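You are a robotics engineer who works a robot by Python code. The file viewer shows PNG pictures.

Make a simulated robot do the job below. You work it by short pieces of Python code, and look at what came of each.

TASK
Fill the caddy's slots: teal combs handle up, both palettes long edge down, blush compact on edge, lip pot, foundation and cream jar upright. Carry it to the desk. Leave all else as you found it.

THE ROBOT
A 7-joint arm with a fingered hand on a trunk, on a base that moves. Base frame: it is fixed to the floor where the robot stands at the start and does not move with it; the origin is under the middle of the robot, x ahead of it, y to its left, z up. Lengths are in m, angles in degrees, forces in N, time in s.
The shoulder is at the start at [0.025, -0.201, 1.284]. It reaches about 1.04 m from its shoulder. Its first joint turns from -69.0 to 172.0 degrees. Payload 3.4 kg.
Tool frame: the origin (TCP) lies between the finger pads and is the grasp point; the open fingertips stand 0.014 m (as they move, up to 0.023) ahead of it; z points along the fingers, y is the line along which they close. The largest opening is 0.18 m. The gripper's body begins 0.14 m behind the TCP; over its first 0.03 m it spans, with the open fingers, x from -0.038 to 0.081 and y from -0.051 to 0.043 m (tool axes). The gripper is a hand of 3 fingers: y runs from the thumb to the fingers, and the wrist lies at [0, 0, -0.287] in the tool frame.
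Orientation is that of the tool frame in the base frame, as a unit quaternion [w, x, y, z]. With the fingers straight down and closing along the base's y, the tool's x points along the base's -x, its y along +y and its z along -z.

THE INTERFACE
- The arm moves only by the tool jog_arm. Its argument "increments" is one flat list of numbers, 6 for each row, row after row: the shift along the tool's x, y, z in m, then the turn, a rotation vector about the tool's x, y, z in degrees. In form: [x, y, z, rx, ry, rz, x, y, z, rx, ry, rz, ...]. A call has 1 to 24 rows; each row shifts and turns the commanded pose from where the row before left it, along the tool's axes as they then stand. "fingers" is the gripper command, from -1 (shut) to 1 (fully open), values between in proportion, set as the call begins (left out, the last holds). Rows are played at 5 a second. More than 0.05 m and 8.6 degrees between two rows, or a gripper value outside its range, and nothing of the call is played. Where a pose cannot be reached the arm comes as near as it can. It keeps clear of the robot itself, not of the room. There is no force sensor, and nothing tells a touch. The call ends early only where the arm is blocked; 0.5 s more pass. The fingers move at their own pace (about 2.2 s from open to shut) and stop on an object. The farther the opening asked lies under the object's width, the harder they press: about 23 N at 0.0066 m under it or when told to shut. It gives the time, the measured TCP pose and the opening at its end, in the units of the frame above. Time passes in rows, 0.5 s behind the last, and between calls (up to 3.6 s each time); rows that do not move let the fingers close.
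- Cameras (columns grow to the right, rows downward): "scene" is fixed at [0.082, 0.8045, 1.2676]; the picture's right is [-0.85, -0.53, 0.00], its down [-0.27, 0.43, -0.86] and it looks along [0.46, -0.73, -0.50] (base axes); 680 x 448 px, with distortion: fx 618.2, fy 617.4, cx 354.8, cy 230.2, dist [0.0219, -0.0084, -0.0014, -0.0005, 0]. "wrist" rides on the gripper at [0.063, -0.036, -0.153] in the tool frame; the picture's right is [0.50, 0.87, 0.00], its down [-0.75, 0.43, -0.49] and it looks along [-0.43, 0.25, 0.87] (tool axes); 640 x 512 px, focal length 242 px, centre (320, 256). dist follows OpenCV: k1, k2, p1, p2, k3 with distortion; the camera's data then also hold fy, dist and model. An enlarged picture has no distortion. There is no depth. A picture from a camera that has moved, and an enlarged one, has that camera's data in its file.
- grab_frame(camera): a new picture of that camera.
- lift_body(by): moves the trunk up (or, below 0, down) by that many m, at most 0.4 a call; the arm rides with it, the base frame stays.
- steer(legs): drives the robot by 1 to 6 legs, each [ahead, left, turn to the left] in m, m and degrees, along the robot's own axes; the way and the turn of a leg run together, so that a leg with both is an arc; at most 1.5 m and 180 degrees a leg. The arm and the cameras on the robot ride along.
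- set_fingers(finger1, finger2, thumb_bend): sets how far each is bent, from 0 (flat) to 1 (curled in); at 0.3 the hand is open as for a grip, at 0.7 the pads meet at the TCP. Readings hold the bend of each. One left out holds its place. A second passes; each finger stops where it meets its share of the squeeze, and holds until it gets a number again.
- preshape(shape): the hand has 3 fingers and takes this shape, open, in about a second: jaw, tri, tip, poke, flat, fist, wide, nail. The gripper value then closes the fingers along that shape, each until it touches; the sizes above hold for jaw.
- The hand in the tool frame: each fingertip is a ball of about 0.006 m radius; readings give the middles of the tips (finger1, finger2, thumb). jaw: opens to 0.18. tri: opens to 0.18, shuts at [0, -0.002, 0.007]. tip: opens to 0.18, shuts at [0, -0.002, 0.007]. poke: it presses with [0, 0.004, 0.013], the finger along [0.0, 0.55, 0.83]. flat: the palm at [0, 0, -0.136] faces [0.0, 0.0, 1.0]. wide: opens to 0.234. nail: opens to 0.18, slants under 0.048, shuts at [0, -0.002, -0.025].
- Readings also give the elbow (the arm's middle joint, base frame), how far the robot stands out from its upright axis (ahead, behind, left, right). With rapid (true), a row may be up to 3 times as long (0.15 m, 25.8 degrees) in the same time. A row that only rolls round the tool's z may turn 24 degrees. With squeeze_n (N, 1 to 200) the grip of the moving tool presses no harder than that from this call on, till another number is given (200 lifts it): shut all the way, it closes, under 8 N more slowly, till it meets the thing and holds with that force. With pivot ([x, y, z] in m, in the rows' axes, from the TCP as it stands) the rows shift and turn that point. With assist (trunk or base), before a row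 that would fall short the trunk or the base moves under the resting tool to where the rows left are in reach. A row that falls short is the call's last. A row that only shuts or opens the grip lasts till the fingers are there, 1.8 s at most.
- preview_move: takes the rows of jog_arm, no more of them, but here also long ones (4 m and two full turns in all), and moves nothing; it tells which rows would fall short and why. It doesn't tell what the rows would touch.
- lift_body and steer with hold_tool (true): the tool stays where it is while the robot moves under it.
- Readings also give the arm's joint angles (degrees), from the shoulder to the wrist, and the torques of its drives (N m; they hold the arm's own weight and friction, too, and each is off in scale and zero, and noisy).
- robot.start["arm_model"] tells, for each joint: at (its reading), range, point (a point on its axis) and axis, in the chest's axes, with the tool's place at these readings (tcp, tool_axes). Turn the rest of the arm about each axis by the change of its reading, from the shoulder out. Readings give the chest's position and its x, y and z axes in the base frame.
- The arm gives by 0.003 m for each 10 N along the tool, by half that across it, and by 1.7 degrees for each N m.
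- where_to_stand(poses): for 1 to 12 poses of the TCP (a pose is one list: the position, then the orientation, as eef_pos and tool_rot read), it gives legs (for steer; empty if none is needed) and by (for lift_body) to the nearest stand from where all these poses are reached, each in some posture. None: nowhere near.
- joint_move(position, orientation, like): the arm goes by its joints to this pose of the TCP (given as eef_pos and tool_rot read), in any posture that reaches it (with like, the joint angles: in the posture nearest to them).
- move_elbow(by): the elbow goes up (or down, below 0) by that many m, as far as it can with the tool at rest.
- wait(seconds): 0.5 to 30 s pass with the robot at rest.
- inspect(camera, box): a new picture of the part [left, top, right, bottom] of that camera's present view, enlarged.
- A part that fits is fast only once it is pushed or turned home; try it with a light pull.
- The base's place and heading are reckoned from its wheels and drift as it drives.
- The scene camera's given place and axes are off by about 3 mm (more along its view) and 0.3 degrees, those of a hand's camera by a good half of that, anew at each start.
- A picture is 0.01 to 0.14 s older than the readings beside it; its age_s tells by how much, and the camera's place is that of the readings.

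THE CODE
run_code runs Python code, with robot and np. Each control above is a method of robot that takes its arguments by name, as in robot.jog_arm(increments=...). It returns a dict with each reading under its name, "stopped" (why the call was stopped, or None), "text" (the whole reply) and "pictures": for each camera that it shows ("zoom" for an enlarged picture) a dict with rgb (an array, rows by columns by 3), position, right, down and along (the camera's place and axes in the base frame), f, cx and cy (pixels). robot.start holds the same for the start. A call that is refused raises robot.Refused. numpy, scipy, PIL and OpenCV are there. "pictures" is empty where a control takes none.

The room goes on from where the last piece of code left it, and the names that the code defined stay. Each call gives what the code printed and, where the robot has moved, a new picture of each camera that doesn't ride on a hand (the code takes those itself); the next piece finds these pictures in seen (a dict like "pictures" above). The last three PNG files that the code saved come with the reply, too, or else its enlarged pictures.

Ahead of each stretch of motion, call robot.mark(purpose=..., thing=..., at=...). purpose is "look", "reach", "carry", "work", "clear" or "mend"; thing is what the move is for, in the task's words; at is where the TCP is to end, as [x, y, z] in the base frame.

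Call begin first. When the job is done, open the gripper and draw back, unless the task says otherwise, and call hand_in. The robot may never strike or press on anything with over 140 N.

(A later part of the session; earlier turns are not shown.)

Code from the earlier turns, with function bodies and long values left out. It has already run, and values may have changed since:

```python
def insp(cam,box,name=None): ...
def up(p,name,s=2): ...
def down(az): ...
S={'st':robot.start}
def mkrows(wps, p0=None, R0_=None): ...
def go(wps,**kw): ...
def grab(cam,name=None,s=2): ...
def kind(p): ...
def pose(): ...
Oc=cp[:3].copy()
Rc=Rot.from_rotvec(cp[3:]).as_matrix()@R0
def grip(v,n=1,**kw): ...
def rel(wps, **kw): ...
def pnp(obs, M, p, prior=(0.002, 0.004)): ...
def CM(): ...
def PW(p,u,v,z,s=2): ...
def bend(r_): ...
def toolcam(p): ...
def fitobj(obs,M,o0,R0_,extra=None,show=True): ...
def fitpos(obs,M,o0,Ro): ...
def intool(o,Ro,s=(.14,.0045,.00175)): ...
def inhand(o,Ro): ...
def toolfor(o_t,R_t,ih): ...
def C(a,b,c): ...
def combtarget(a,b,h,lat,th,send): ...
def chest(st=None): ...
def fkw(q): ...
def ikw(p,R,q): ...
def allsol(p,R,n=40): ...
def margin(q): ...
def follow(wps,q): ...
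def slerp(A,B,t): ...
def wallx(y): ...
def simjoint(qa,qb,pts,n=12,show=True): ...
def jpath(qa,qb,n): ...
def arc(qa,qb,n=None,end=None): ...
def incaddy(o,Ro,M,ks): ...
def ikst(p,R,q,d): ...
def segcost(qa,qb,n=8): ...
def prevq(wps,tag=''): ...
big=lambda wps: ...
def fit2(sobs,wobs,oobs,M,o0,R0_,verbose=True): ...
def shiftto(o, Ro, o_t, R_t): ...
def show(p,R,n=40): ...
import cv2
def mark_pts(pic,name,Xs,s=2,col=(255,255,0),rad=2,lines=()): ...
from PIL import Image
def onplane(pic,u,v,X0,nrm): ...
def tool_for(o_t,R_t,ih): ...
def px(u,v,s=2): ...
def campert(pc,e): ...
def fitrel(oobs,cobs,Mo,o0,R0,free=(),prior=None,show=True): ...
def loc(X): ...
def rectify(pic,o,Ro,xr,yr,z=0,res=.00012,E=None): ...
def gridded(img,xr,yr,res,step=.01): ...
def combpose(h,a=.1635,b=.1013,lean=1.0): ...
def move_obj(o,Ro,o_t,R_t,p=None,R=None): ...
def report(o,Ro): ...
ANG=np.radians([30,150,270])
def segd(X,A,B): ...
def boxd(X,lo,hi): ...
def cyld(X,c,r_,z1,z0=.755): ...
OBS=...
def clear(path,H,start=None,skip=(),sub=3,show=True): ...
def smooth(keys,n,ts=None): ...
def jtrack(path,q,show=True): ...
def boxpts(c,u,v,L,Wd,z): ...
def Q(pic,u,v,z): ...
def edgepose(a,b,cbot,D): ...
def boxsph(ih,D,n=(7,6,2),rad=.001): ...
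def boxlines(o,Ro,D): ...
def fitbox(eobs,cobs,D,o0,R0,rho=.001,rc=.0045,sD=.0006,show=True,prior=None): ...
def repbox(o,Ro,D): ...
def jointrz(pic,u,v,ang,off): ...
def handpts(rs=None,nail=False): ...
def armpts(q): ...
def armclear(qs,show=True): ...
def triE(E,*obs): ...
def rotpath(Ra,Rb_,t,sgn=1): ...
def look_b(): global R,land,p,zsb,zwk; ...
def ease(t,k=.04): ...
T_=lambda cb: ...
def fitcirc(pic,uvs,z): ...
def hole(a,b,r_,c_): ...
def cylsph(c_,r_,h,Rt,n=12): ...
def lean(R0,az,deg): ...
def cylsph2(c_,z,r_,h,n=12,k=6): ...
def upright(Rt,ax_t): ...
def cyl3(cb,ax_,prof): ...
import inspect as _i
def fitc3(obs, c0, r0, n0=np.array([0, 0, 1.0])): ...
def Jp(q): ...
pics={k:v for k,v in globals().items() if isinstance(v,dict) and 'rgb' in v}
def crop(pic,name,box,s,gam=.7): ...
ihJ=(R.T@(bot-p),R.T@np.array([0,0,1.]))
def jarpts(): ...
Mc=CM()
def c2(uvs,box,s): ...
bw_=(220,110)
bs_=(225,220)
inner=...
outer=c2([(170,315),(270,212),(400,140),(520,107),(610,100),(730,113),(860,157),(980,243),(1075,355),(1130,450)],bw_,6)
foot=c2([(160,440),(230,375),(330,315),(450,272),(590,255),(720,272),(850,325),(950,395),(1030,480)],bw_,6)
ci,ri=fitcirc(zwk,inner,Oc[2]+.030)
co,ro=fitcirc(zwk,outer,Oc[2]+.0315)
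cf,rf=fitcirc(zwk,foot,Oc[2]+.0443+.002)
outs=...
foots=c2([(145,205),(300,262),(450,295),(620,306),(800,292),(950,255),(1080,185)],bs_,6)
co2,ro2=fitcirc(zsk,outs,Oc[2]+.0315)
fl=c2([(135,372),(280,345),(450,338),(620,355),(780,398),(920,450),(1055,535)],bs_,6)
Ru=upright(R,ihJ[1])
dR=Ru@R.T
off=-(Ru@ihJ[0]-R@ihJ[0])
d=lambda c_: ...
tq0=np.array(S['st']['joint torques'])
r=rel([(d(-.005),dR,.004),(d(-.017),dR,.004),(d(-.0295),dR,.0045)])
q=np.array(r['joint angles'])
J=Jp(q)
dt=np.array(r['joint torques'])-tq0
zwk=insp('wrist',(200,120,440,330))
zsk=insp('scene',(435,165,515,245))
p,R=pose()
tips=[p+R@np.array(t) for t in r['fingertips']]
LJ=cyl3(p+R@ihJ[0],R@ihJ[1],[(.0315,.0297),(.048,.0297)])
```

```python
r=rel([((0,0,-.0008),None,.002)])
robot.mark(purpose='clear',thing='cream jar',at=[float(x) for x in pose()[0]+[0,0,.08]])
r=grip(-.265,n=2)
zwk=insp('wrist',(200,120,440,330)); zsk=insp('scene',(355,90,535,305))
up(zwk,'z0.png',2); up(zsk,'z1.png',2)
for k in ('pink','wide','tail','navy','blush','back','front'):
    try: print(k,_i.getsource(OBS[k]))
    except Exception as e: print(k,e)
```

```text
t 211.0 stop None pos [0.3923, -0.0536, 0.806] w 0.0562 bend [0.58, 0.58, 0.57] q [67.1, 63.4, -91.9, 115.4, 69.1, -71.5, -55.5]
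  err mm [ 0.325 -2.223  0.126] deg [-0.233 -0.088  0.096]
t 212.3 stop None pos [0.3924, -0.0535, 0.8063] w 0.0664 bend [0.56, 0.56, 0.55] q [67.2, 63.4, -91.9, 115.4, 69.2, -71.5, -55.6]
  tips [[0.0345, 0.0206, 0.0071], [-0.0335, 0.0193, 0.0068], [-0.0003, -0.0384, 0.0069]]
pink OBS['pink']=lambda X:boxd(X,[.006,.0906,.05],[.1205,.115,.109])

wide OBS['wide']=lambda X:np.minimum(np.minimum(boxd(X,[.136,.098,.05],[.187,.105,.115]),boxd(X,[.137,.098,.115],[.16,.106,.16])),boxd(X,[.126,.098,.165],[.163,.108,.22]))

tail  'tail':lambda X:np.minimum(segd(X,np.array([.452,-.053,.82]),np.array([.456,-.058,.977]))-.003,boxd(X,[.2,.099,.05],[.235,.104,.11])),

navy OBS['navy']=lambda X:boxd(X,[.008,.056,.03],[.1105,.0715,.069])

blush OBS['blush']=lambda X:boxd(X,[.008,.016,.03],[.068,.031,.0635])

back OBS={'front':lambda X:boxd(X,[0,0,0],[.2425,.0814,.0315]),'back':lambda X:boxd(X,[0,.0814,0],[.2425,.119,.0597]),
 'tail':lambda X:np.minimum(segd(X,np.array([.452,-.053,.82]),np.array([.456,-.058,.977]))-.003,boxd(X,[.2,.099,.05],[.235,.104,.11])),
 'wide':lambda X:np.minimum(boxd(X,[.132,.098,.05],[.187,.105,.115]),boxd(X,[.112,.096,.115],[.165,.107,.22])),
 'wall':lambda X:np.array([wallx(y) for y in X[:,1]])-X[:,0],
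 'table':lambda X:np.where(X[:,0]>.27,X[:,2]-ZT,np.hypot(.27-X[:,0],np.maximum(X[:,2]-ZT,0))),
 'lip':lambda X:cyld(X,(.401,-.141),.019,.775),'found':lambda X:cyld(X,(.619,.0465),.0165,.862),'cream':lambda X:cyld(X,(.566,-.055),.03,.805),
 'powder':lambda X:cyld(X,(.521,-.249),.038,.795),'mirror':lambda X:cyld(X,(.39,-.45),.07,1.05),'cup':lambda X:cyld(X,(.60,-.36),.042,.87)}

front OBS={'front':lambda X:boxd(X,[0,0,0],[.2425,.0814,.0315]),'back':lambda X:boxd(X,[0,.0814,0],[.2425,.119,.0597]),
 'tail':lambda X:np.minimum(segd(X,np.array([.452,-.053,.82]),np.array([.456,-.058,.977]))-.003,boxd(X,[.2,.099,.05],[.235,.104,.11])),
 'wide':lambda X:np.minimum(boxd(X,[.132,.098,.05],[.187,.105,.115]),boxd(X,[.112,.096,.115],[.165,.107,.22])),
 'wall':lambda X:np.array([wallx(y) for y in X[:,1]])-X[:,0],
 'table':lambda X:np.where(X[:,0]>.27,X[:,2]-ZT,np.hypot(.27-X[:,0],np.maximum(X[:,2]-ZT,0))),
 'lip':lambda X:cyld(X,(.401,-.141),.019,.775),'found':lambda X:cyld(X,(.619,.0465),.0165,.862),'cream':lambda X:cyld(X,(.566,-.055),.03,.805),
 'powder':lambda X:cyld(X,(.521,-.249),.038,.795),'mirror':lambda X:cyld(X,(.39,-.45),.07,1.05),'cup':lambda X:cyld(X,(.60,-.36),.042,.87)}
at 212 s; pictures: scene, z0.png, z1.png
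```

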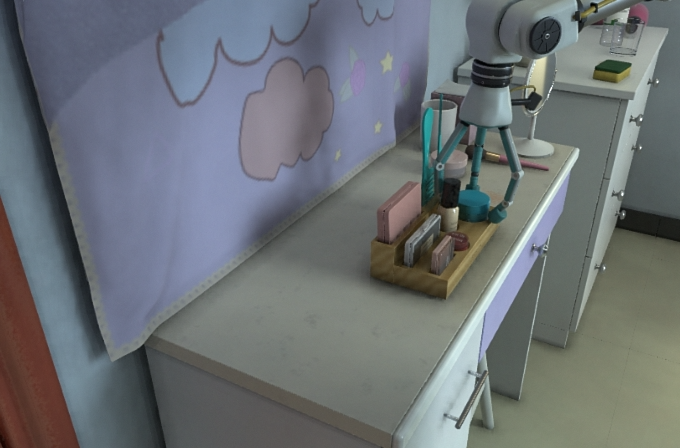

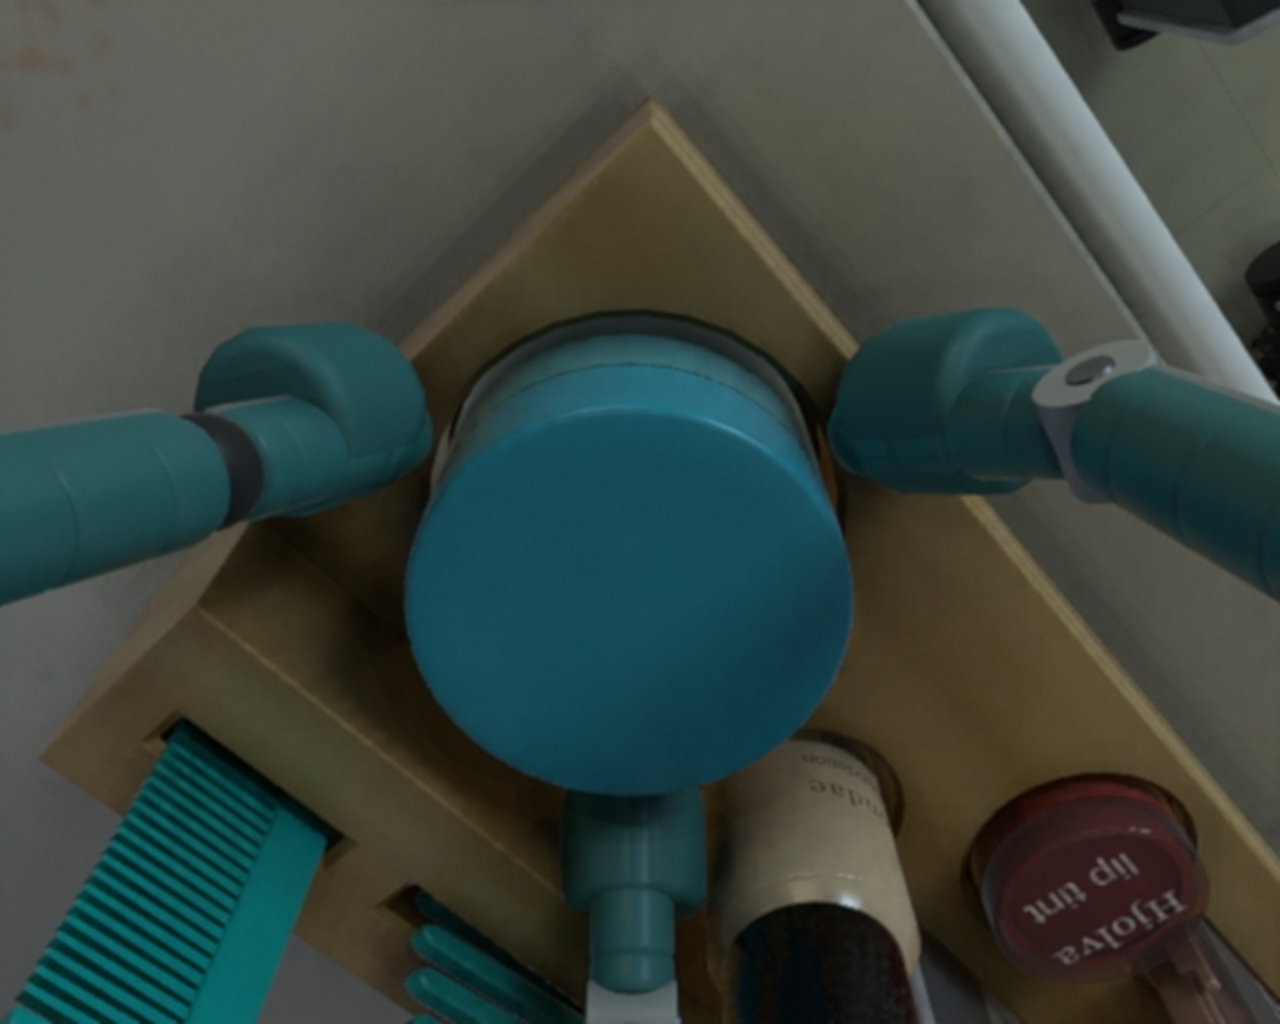

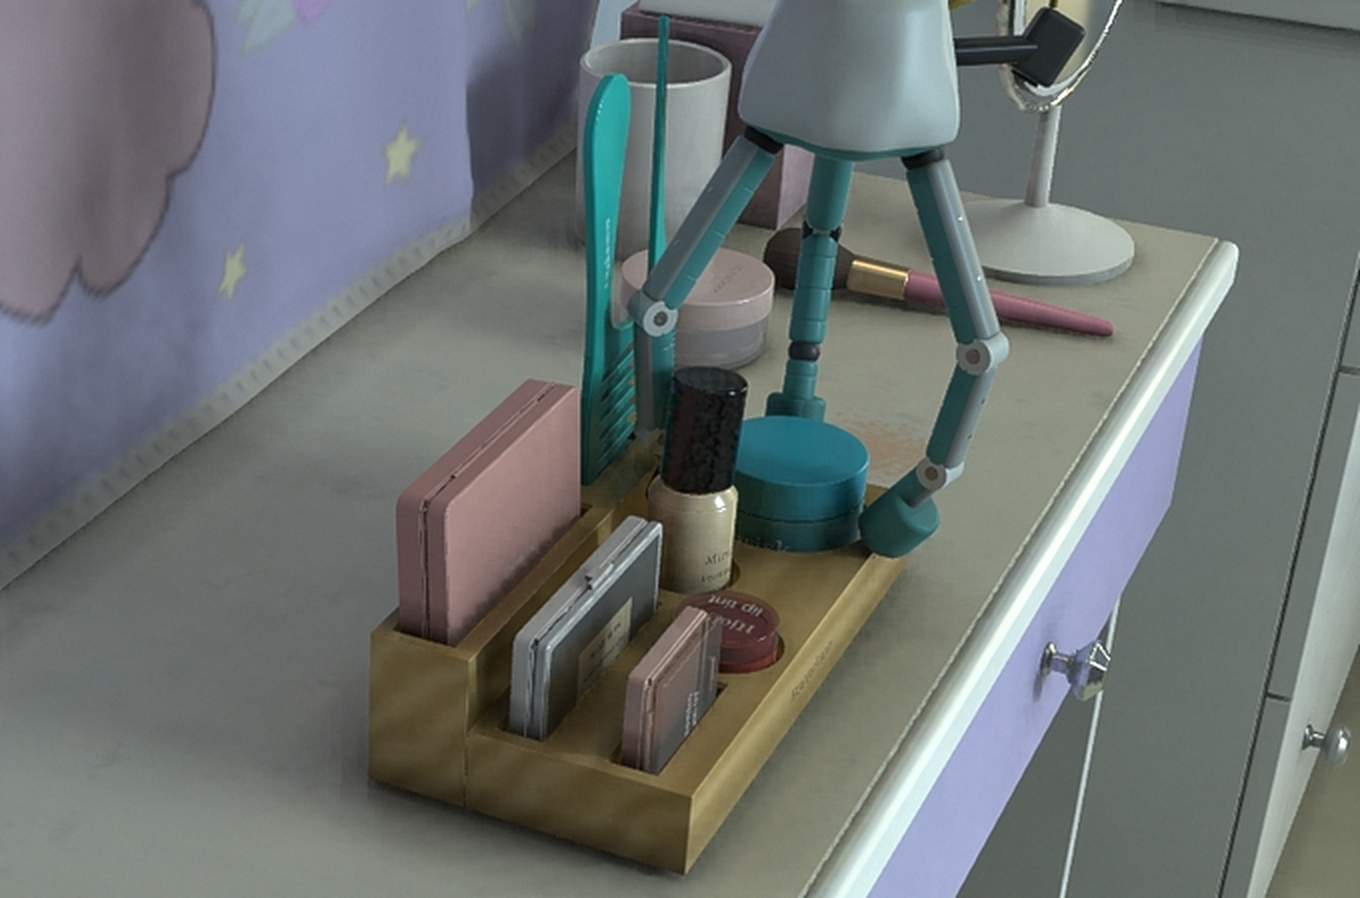

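```python
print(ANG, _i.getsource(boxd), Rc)
OBS['cream']=lambda X:cyld(X,C(.2037,.0396,0)[:2],.03,Oc[2]+.061)
def grasp_eval(a0,b0,cf,al,be,dphi,opt='A',show=False):
    phi=(153.47 if opt=='A' else 33.47)+dphi
    R=lean(lean(down(phi),183.47,al),93.47,be)
    e=[R@np.array([np.cos(a),np.sin(a),0]) for a in ANG]; el=[Rc.T@x for x in e]
    role={}
    for i,x in enumerate(el):
        role[i]='end' if x[0]<-.7 else ('front' if x[1]<0 else 'back')
    rs=[0]*3
    for i,x in enumerate(el):
        rs[i]={'end':lambda:(-.0055-a0)/x[0],'front':lambda:(-.0055-b0)/x[1],'back':lambda:(.1245-b0)/x[1]}[role[i]]()
    i_f=[i for i in role if role[i]=='front'][0]
    c0=cf-rs[i_f]*el[i_f][2]
    cen=C(a0,b0,c0); p=cen-R@np.array([0,0,.007])
    con={role[i]:loc(cen+rs[i]*e[i]) for i in range(3)}
    H=handpts(rs); X=p+H[:,:3]@R.T; cl={}
    for k in ('pink','wide','navy','blush','tail','found','lip'):
        cl[k]=(OBS[k](X)-H[:,3]).min()
    return p,R,rs,role,con,cl
for args in [(.0695,.0595,.018,0,0,0),(.0695,.0595,.018,5,0,0),(.0695,.0595,.018,10,0,0),(.0695,.0595,.018,15,0,0),(.0695,.0595,.022,0,0,0),(.0695,.067,.018,0,0,0),(.075,.067,.018,5,0,0),(.075,.075,.018,5,0,0),(.0695,.0595,.018,5,0,-8),(.0695,.0595,.018,5,0,8),(.08,.0595,.018,5,0,0),(.08,.0595,.018,5,5,0)]:
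    p_,R_,rs,role,con,cl=grasp_eval(*args)
    print(args,np.round(rs,3),{k:np.round(v*1000).astype(int).tolist() for k,v in con.items()},{k:round(v*1000) for k,v in cl.items() if v<.025})
print(role)
```

```text
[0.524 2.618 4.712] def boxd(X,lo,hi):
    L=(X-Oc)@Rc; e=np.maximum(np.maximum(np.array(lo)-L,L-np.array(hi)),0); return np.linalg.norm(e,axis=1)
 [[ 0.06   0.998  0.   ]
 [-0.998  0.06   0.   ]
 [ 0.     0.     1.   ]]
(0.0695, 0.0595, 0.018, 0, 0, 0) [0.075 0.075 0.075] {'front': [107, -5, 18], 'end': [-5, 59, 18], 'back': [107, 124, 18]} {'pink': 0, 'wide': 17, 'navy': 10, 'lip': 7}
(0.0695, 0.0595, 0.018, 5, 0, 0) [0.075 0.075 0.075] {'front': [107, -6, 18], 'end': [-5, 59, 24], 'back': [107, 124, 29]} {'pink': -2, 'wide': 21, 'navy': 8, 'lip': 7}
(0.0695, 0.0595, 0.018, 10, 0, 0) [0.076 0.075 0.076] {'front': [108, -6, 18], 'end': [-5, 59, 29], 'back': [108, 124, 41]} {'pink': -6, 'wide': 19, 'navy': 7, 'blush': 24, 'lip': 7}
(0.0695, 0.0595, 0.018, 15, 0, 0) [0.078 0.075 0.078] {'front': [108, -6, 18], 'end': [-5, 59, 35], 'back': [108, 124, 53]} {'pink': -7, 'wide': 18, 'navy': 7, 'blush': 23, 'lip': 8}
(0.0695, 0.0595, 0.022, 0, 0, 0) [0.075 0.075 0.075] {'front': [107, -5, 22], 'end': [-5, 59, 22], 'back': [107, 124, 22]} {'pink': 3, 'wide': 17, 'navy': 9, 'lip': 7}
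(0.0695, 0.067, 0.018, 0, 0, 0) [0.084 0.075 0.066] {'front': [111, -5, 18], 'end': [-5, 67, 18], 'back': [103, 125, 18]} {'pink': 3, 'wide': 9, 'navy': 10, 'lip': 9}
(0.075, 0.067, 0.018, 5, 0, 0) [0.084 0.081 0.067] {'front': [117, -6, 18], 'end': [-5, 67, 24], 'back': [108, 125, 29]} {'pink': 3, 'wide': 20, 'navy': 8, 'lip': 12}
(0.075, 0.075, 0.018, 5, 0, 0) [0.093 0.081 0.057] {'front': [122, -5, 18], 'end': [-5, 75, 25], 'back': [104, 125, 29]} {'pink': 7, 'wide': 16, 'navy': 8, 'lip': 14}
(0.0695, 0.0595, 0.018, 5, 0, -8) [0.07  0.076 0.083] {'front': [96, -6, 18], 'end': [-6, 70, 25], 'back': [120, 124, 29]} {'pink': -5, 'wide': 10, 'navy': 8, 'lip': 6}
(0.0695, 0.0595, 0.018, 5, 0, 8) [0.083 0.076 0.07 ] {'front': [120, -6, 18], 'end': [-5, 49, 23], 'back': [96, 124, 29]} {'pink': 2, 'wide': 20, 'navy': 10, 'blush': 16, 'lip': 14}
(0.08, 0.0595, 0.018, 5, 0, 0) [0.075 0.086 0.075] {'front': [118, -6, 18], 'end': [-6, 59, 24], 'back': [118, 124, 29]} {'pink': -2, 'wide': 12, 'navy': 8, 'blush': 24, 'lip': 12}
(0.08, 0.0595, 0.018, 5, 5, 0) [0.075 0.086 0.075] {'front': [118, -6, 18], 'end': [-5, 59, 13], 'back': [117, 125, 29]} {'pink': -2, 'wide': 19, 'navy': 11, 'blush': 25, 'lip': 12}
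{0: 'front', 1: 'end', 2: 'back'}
at 212 s; pictures: none, as the robot has not moved
```

```python
p,R=pose()
Rl=lean(down(158),295,18); pl=np.array([.385,.09,1.02])
pA=[(p+[0,0,.012],R,.012),(p+[0,-.0005,.04],R,.028),(p+[-.003,-.002,.085],R,.045)]
clear(pA,handpts([.039]*3))
keys=[(pA[-1][0],R),(np.array([.375,-.045,.95]),slerp(R,Rl,.12)),(np.array([.362,-.005,1.005]),slerp(R,Rl,.45)),(np.array([.37,.05,1.022]),slerp(R,Rl,.8)),(pl,Rl)]
pB=smooth(keys,8,np.array([0,2,4,6,8])/8)
st_=pA[-1][:2]
for i,w_ in enumerate(pB):
    rr=min(.09,.039+.041*.2*(i+2)); print(i,round(rr,3),end=' '); clear([w_],handpts([rr]*3),start=st_); st_=w_[:2]
qs=jtrack(pA+pB,np.array(S['st']['joint angles'])); armclear(qs)
print([ (round(np.linalg.norm(r_[:3]),3),round(np.linalg.norm(r_[3:]),1)) for r_ in mkrows(pA+pB)])
```

```text
{'front': (6, 0, 17), 'back': (4, 0, 33), 'tail': (19, 0, 54), 'wide': (5, 0, 23), 'table': (40, 0, 17), 'pink': (32, 0, 26), 'navy': (47, 0, 29), 'found': (5, 0, 29), 'cream': (2, 1, 17)}
0 0.055 {'tail': (44, 0, 35), 'wide': (9, 0, 23), 'pink': (48, 0, 35), 'found': (22, 0, 35)}
1 0.064 {'tail': (58, 0, 53), 'wide': (17, 0, 29), 'found': (51, 0, 35)}
2 0.072 {'tail': (48, 0, 53), 'wide': (27, 0, 32)}
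3 0.08 {'tail': (33, 0, 53), 'wide': (49, 0, 35)}
4 0.088 {'tail': (24, 0, 53), 'wide': (24, 0, 53)}
5 0.09 {'tail': (38, 0, 53), 'wide': (13, 0, 53)}
6 0.09 {'wide': (12, 0, 53)}
7 0.09 {'wide': (19, 0, 53)}
[ 0.394 -0.055  0.818] [ 68.  64. -91. 116.  70. -73. -56.] 0 dq 1
[ 0.394 -0.055  0.846] [ 71.  65. -90. 118.  73. -75. -56.] 0 dq 3
[ 0.391 -0.057  0.891] [ 74.  67. -88. 121.  77. -80. -56.] 0 dq 4
[ 0.383 -0.053  0.921] [ 77.  68. -86. 124.  80. -82. -57.] 0 dq 3
[ 0.375 -0.045  0.95 ] [ 79.  69. -84. 126.  84. -84. -60.] 0 dq 4
[ 0.367 -0.028  0.981] [ 82.  69. -82. 127.  90. -86. -66.] 0 dq 6
[ 0.362 -0.005  1.005] [ 84.  68. -80. 127.  95. -87. -73.] 0 dq 7
[0.365 0.022 1.017] [ 85.  65. -79. 125.  99. -87. -81.] 0 dq 7
[0.37  0.05  1.022] [ 85.  62. -78. 123. 102. -87. -87.] 0 dq 7
[0.376 0.072 1.022] [ 84.  58. -78. 120. 103. -87. -92.] 0 dq 5
[0.385 0.09  1.02 ] [ 84.  55. -77. 117. 104. -87. -96.] 0 dq 4
arm {}
[(np.float64(0.012), np.float64(0.0)), (np.float64(0.014), np.float64(0.0)), (np.float64(0.014), np.float64(0.0)), (np.float64(0.023), np.float64(0.0)), (np.float64(0.023), np.float64(0.0)), (np.float64(0.032), np.float64(2.0)), (np.float64(0.031), np.float64(4.0)), (np.float64(0.036), np.float64(7.1)), (np.float64(0.017), np.float64(4.6)), (np.float64(0.017), np.float64(4.6)), (np.float64(0.015), np.float64(4.6)), (np.float64(0.015), np.float64(4.6)), (np.float64(0.028), np.float64(8.1)), (np.float64(0.023), np.float64(5.7)), (np.float64(0.02), np.float64(4.1))]
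at 212 s; pictures: none, as the robot has not moved
```

```python
pl=np.array([.385,.095,1.025])
keys=[(pA[-1][0],R),(np.array([.375,-.045,.95]),slerp(R,Rl,.14)),(np.array([.362,-.005,1.005]),slerp(R,Rl,.46)),(np.array([.37,.052,1.026]),slerp(R,Rl,.8)),(pl,Rl)]
pB=smooth(keys,9,np.array([0,2,4,6,8])/8)
r=go([(pA[0][0],R,.013),(pA[1][0],R,.03),(pA[2][0],R,.047)])
pG,RG,rs,role,con,cl=grasp_eval(.072,.0605,.021,0,0,0); print(pG,rs,con,cl)
robot.mark(purpose='reach',thing='caddy',at=[float(x) for x in pG])
r=go(pB,fingers=.92)
print(r['fingertips'])
wd1=grab('wrist','w0.png')
```

```text
t 213.6 stop None pos [0.3885, -0.0569, 0.891] w 0.0659 bend [0.56, 0.56, 0.56] q [74.9, 67.3, -88.4, 121.9, 76.9, -79.5, -55.3]
  err mm [-2.178  0.952  0.569] deg [ 0.222  0.08  -0.028]
[0.406 0.077 0.786] [np.float64(0.07621227300497249), np.float64(0.07750000008307904), np.float64(0.07389885898997353)] {'front': array([ 0.11 , -0.006,  0.021]), 'end': array([-0.005,  0.06 ,  0.021]), 'back': array([0.109, 0.125, 0.021])} {'pink': np.float64(0.0030977921122859985), 'wide': np.float64(0.015855250811121054), 'navy': np.float64(0.00887806086886241), 'blush': np.float64(0.026764367291759038), 'tail': np.float64(0.04474860811832009), 'found': np.float64(0.04492113205407989), 'lip': np.float64(0.008381008954040401)}
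t 215.9 stop None pos [0.3853, 0.0957, 1.0233] w 0.1727 bend [0.32, 0.32, 0.32] q [85.7, 54.7, -78.6, 117.9, 104.1, -87.1, -94.1]
  err mm [ 0.294  1.251 -2.396] deg [-0.554  0.061 -0.136]
[[0.0806, 0.0461, 0.0073], [-0.0812, 0.0461, 0.0072], [-0.0003, -0.0935, 0.0067]]
at 216 s; pictures: scene, w0.png
```

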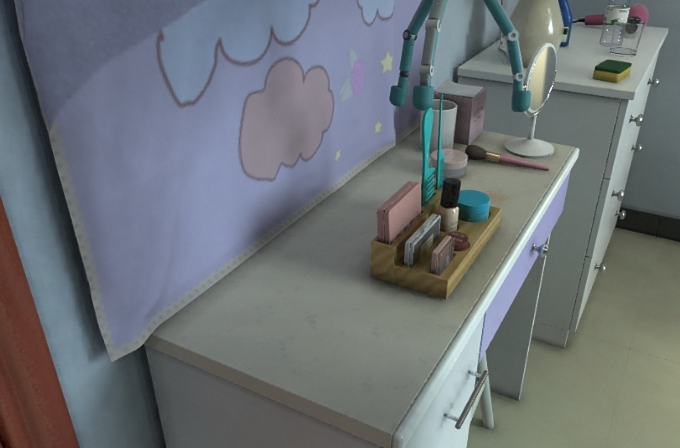

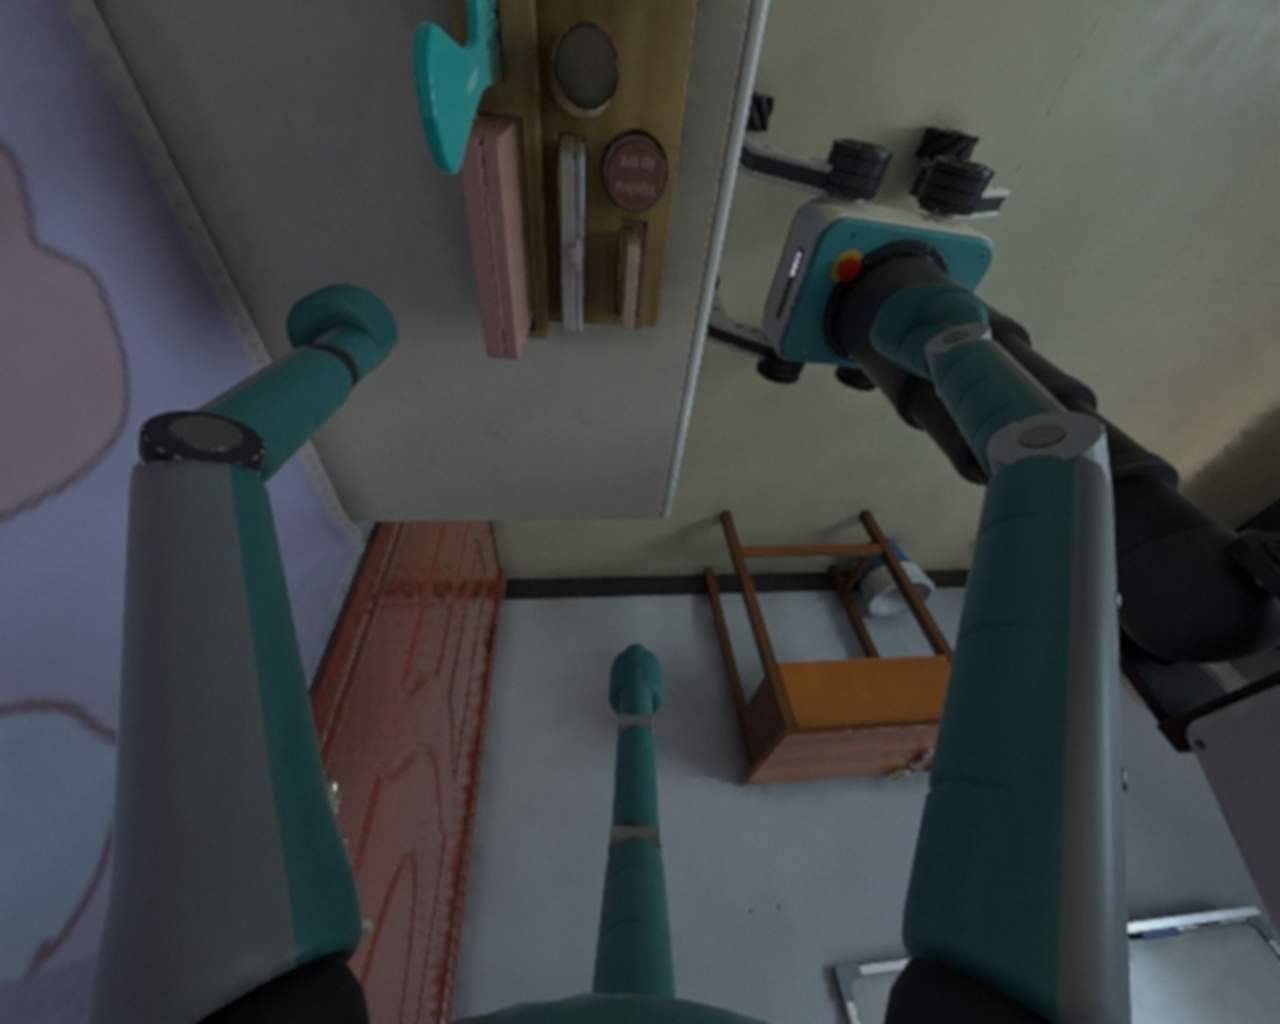

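```python
zd1=insp('wrist',(340,240,500,410)); 
def rot180(pic,name,s=2,gam=.7):
    im=cv2.resize((pic['rgb'].astype(np.float32)/255)**gam,None,fx=s,fy=s,interpolation=cv2.INTER_CUBIC)
    Image.fromarray((np.clip(im,0,1)*255).astype(np.uint8)[::-1,::-1]).save(name)
crop(zd1,'z0.png',(0,0,640,512),2,.7)
zd2=insp('wrist',(420,350,480,400)); rot180(zd2,'z1.png')
zd3=insp('wrist',(480,130,640,330)); rot180(zd3,'z2.png',2,.6)
for uv in [(726,512),(864,511),(708,568),(833,567),(505,580),(705,576),(965,570)]: print(uv,Q(wd1,*uv,0.))
```

```text
(726, 512) [-0.177  1.133  0.   ]
(864, 511) [-0.695  1.099  0.   ]
(708, 568) [-0.194  1.452  0.   ]
(833, 567) [-0.727  1.429  0.   ]
(505, 580) [0.592 1.552 0.   ]
(705, 576) [-0.195  1.505  0.   ]
(965, 570) [-1.357  1.43   0.   ]
at 216 s; pictures: z0.png, z1.png, z2.png
```

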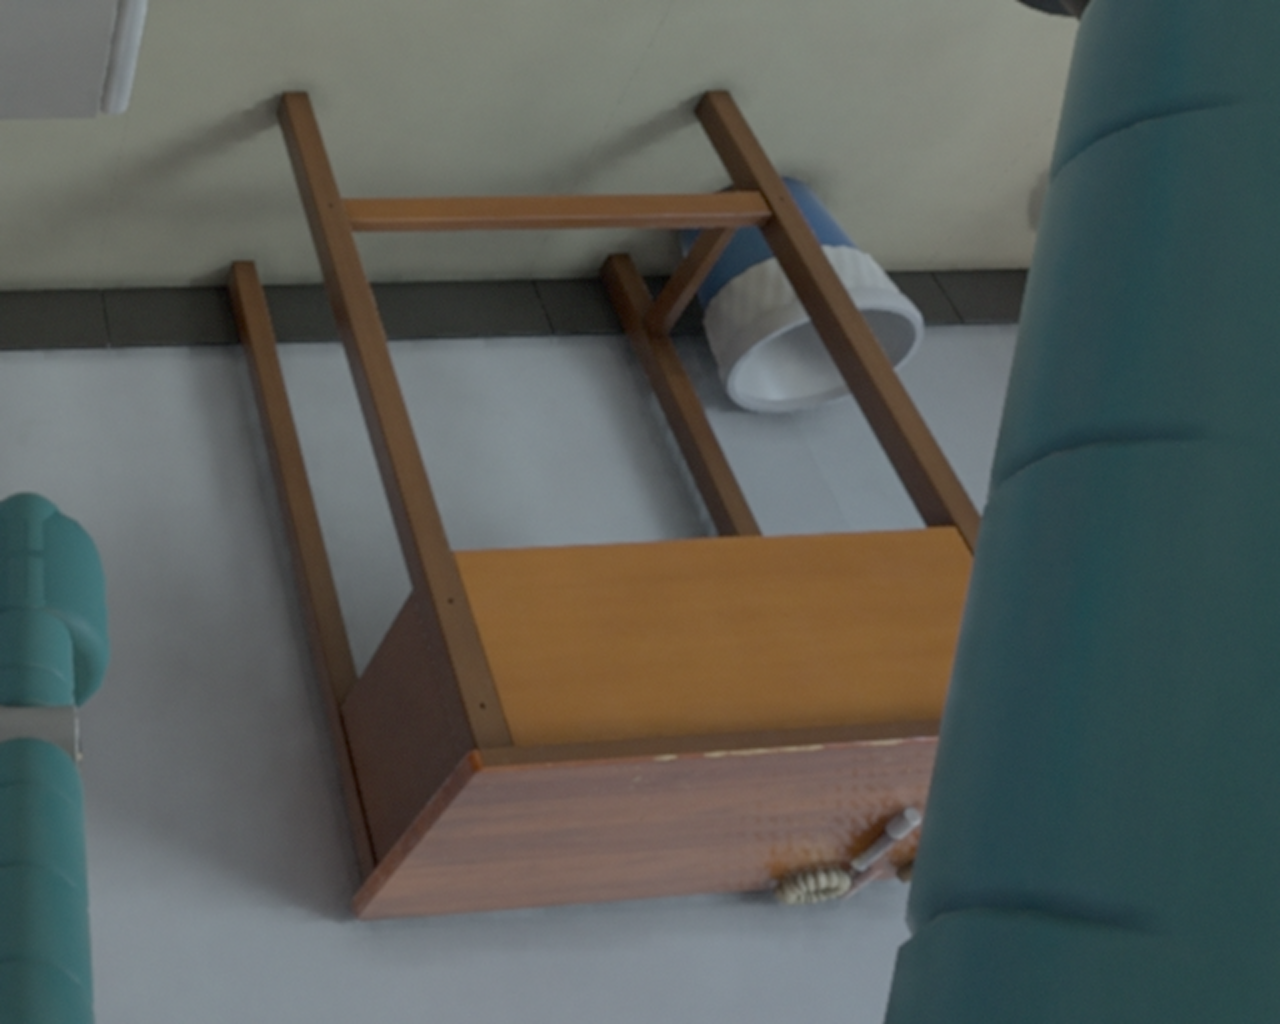

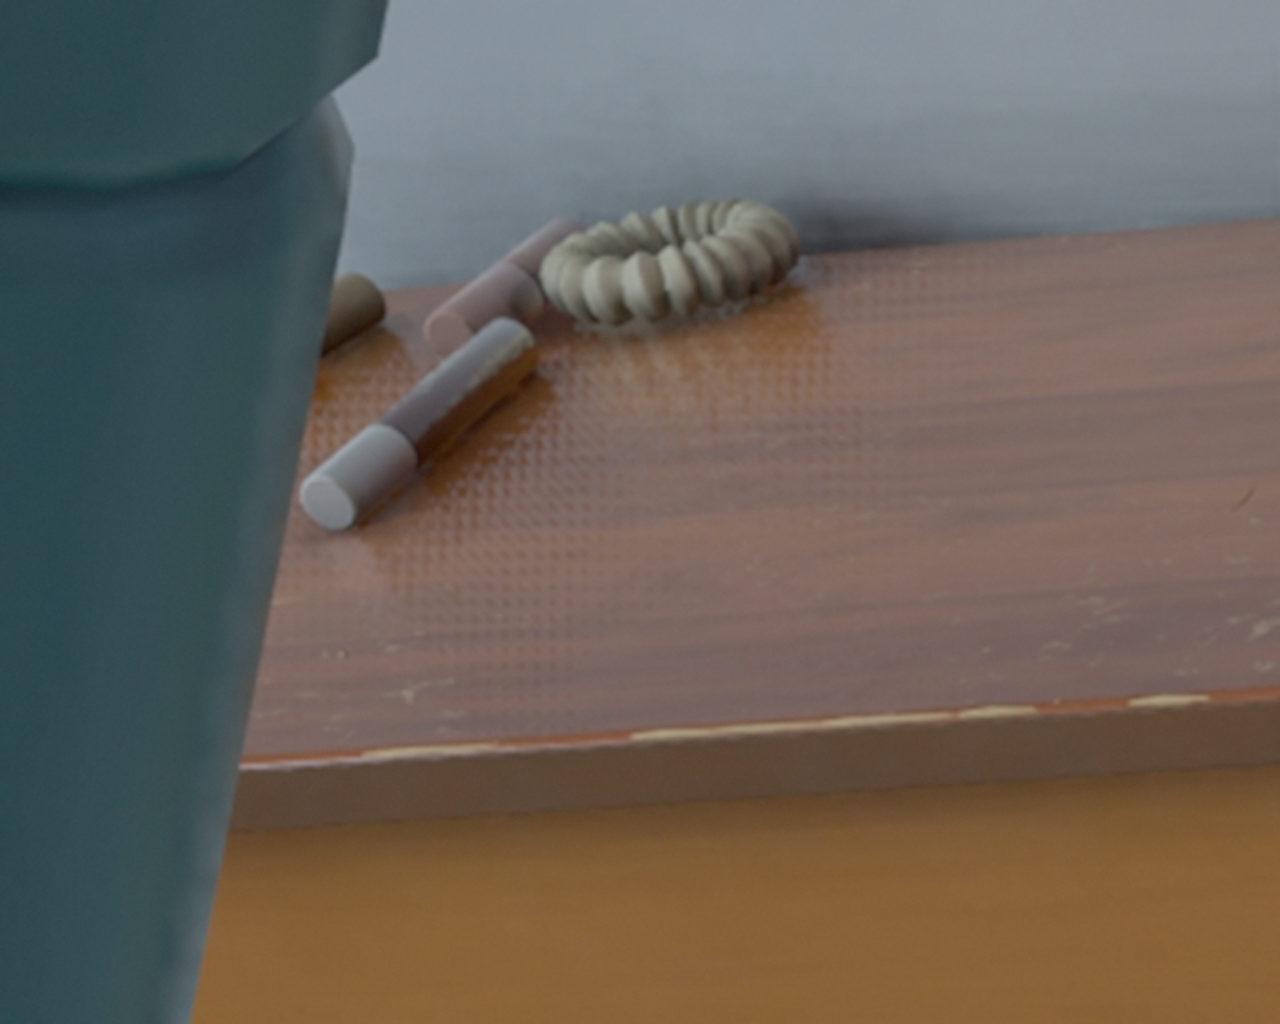

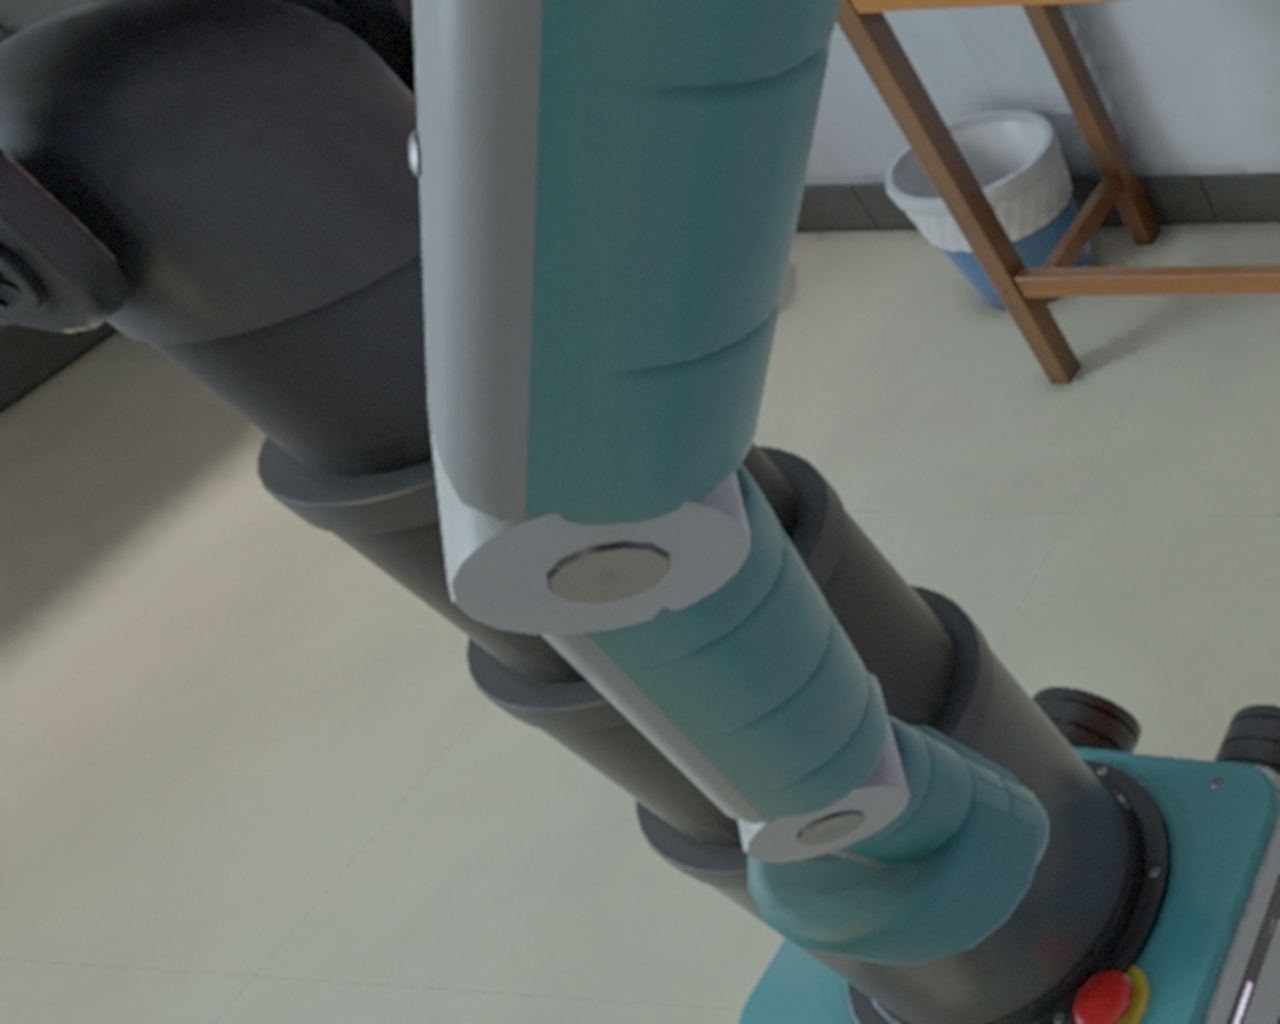

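```python
b0=Q(zd1,284,95,0.); print('leg front right foot',b0, 'other',Q(zd1,707,93,0.),Q(zd1,233,263,0.))
for zt in (.70,.72,.74,.76,.78,.80):
    print(zt,'legtop',Q(zd1,476,748,zt-.02),'corner',Q(zd1,483,768,zt),'backcorner',Q(zd1,358,916,zt),'front far',Q(zd1,938,737,zt))
print([k for k,v in pics.items() if kind(v)=='w' and v['f']<250])
for k,v in pics.items():
    if kind(v)=='w' and v['f']<250:
        a=np.array(v['along']); print(k,np.round(v['position'],2),round(np.degrees(np.arctan2(a[1],a[0]))),round(np.degrees(np.arccos(-a[2]))))
```

```text
leg front right foot [-0.163  1.133  0.   ] other [-0.69  1.1   0.  ] [-0.182  1.45   0.   ]
0.7 legtop [-0.251  1.306  0.68 ] corner [-0.249  1.3    0.7  ] backcorner [-0.275  1.758  0.7  ] front far [-0.707  1.27   0.7  ]
0.72 legtop [-0.222  1.249  0.7  ] corner [-0.219  1.241  0.72 ] backcorner [-0.244  1.679  0.72 ] front far [-0.657  1.213  0.72 ]
0.74 legtop [-0.194  1.193  0.72 ] corner [-0.19   1.183  0.74 ] backcorner [-0.213  1.599  0.74 ] front far [-0.607  1.155  0.74 ]
0.76 legtop [-0.165  1.136  0.74 ] corner [-0.16   1.124  0.76 ] backcorner [-0.183  1.52   0.76 ] front far [-0.557  1.098  0.76 ]
0.78 legtop [-0.137  1.08   0.76 ] corner [-0.13   1.065  0.78 ] backcorner [-0.152  1.441  0.78 ] front far [-0.507  1.04   0.78 ]
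0.8 legtop [-0.108  1.023  0.78 ] corner [-0.101  1.006  0.8  ] backcorner [-0.121  1.362  0.8  ] front far [-0.457  0.983  0.8  ]
['w0', 'w1', 'w2', 'w', 'w3', 'w4', 'w5', 'w6', 'w7', 'w8', 'pw']
w0 [0.12 0.27 1.02] 30 29
w1 [0.12 0.27 1.02] 30 29
w2 [0.4  0.15 1.04] -66 30
w [ 0.33 -0.04  0.97] 39 35
w3 [0.4  0.15 0.94] -69 28
w4 [0.4  0.15 0.94] -69 28
w5 [0.39 0.09 0.94] -56 30
w6 [0.36 0.3  1.01] -49 29
w7 [0.37 0.31 0.9 ] -49 29
w8 [0.37 0.31 0.93] -50 29
pw [ 0.55 -0.02  1.04] 49 37
at 216 s; pictures: none, as the robot has not moved
```

```python
ZD=.76
for n_,uv in (('scrunchie',(668,268)),('scr right',(800,262)),('stick near',(330,505)),('stick far',(515,340)),('pink stick',(445,335)),('brown',(360,305))):
    print(n_,Q(zd2,1279-uv[0],1023-uv[1],ZD+.01))
p,R=pose()
keys=[(p,R),(np.array([.398,.092,.975]),slerp(R,RG,.45)),(np.array([.405,.083,.90]),slerp(R,RG,.9)),(pG+[0,.001,.055],RG),(pG+[0,0,.015],RG),(pG,RG)]
pC=smooth(keys,9,np.array([0,2,4,5.8,7.6,9])/9)
for rr in (.093,.088): clear(pC,handpts([rr]*3))
for rr in (.076,.073,.070): clear([(pG,RG)],handpts([rr]*3),start=(pG,RG))
qs=jtrack(pC,np.array(S['st']['joint angles'])); armclear(qs)
print([ (round(np.linalg.norm(r_[:3]),3),round(np.linalg.norm(r_[3:]),1)) for r_ in mkrows(pC)])
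```

```text
scrunchie [-0.653  1.47   0.77 ]
scr right [-0.608  1.468  0.77 ]
stick near [-0.635  1.265  0.77 ]
stick far [-0.666  1.406  0.77 ]
pink stick [-0.694  1.415  0.77 ]
brown [-0.746  1.451  0.77 ]
{'front': (14, 8, 17), 'back': (16, 7, 53), 'tail': (45, 8, 58), 'wide': (14, 6, 39), 'table': (17, 8, 53), 'pink': (8, 8, 40), 'navy': (22, 7, 35), 'blush': (35, 7, 35), 'lip': (25, 7, 17), 'found': (47, 8, 3)}
{'front': (9, 8, 17), 'back': (11, 7, 53), 'tail': (45, 8, 58), 'wide': (14, 6, 40), 'table': (17, 8, 35), 'pink': (6, 8, 40), 'navy': (17, 7, 35), 'blush': (32, 7, 35), 'lip': (20, 7, 17), 'found': (46, 8, 3)}
{'front': (-3, 0, 35), 'back': (1, 0, 53), 'tail': (45, 0, 58), 'wide': (16, 0, 58), 'table': (17, 0, 17), 'pink': (4, 0, 41), 'navy': (7, 0, 34), 'blush': (26, 0, 34), 'lip': (8, 0, 17), 'found': (45, 0, 4)}
{'front': (-6, 0, 35), 'back': (-2, 0, 53), 'tail': (45, 0, 58), 'wide': (16, 0, 58), 'table': (17, 0, 17), 'pink': (3, 0, 41), 'navy': (5, 0, 34), 'blush': (25, 0, 34), 'lip': (5, 0, 17), 'found': (45, 0, 4)}
{'front': (-6, 0, 35), 'back': (-4, 0, 53), 'tail': (45, 0, 58), 'wide': (16, 0, 58), 'table': (17, 0, 17), 'pink': (2, 0, 41), 'navy': (2, 0, 34), 'blush': (24, 0, 34), 'lip': (2, 0, 17), 'found': (44, 0, 4)}
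[0.392 0.095 1.002] [ 85.  53. -81. 118.  99. -87. -92.] 0 dq 5
[0.398 0.092 0.975] [ 84.  52. -84. 119.  93. -86. -89.] 0 dq 6
[0.402 0.088 0.939] [ 82.  50. -87. 119.  86. -86. -86.] 0 dq 7
[0.405 0.083 0.9  ] [ 79.  49. -91. 118.  79. -84. -84.] 0 dq 7
[0.406 0.08  0.865] [ 76.  48. -93. 117.  75. -82. -83.] 0 dq 5
[0.406 0.078 0.835] [ 74.  47. -95. 115.  72. -80. -83.] 0 dq 3
[0.406 0.078 0.811] [ 72.  46. -96. 113.  70. -78. -84.] 0 dq 2
[0.406 0.077 0.795] [ 71.  46. -96. 112.  68. -77. -84.] 0 dq 1
[0.406 0.077 0.786] [ 70.  46. -97. 111.  68. -76. -84.] 0 dq 1
arm {'wide': (59, 8, 11)}
[(np.float64(0.022), np.float64(4.1)), (np.float64(0.028), np.float64(4.1)), (np.float64(0.037), np.float64(4.7)), (np.float64(0.039), np.float64(3.4)), (np.float64(0.035), np.float64(1.4)), (np.float64(0.03), np.float64(0.4)), (np.float64(0.024), np.float64(0.0)), (np.float64(0.016), np.float64(0.0)), (np.float64(0.01), np.float64(0.0))]
at 216 s; pictures: none, as the robot has not moved
```

```python
r=go(pC,fingers=.86)
print(r['fingertips'])
wg=grab('wrist'); zsg=insp('scene',(345,90,525,305))
p,R=pose(); tips=[p+R@np.array(t) for t in r['fingertips']]; print([np.round(loc(t)*1000,1) for t in tips])
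mark_pts(wg,'w0.png',tips+list(Mc.values())); mark_pts(zsg,'z1.png',tips+list(Mc.values()))
zwg=insp('wrist',(60,130,300,330),'z0.png')
```

```text
t 218.3 stop None pos [0.4073, 0.079, 0.7868] w 0.1661 bend [0.33, 0.33, 0.33] q [68.4, 45.7, -95.1, 111.5, 66.8, -76.3, -84.1]
  err mm [0.54  0.375 1.329] deg [ 0.372 -0.109  0.111]
[[0.0778, 0.0451, 0.0064], [-0.0778, 0.045, 0.0075], [0.0002, -0.0907, 0.0078]]
[array([116.6, -16.8,  22.5]), array([-18.3,  60.8,  22.4]), array([117. , 139.6,  21.4])]
at 218 s; pictures: scene, w0.png, z1.png, z0.png
```

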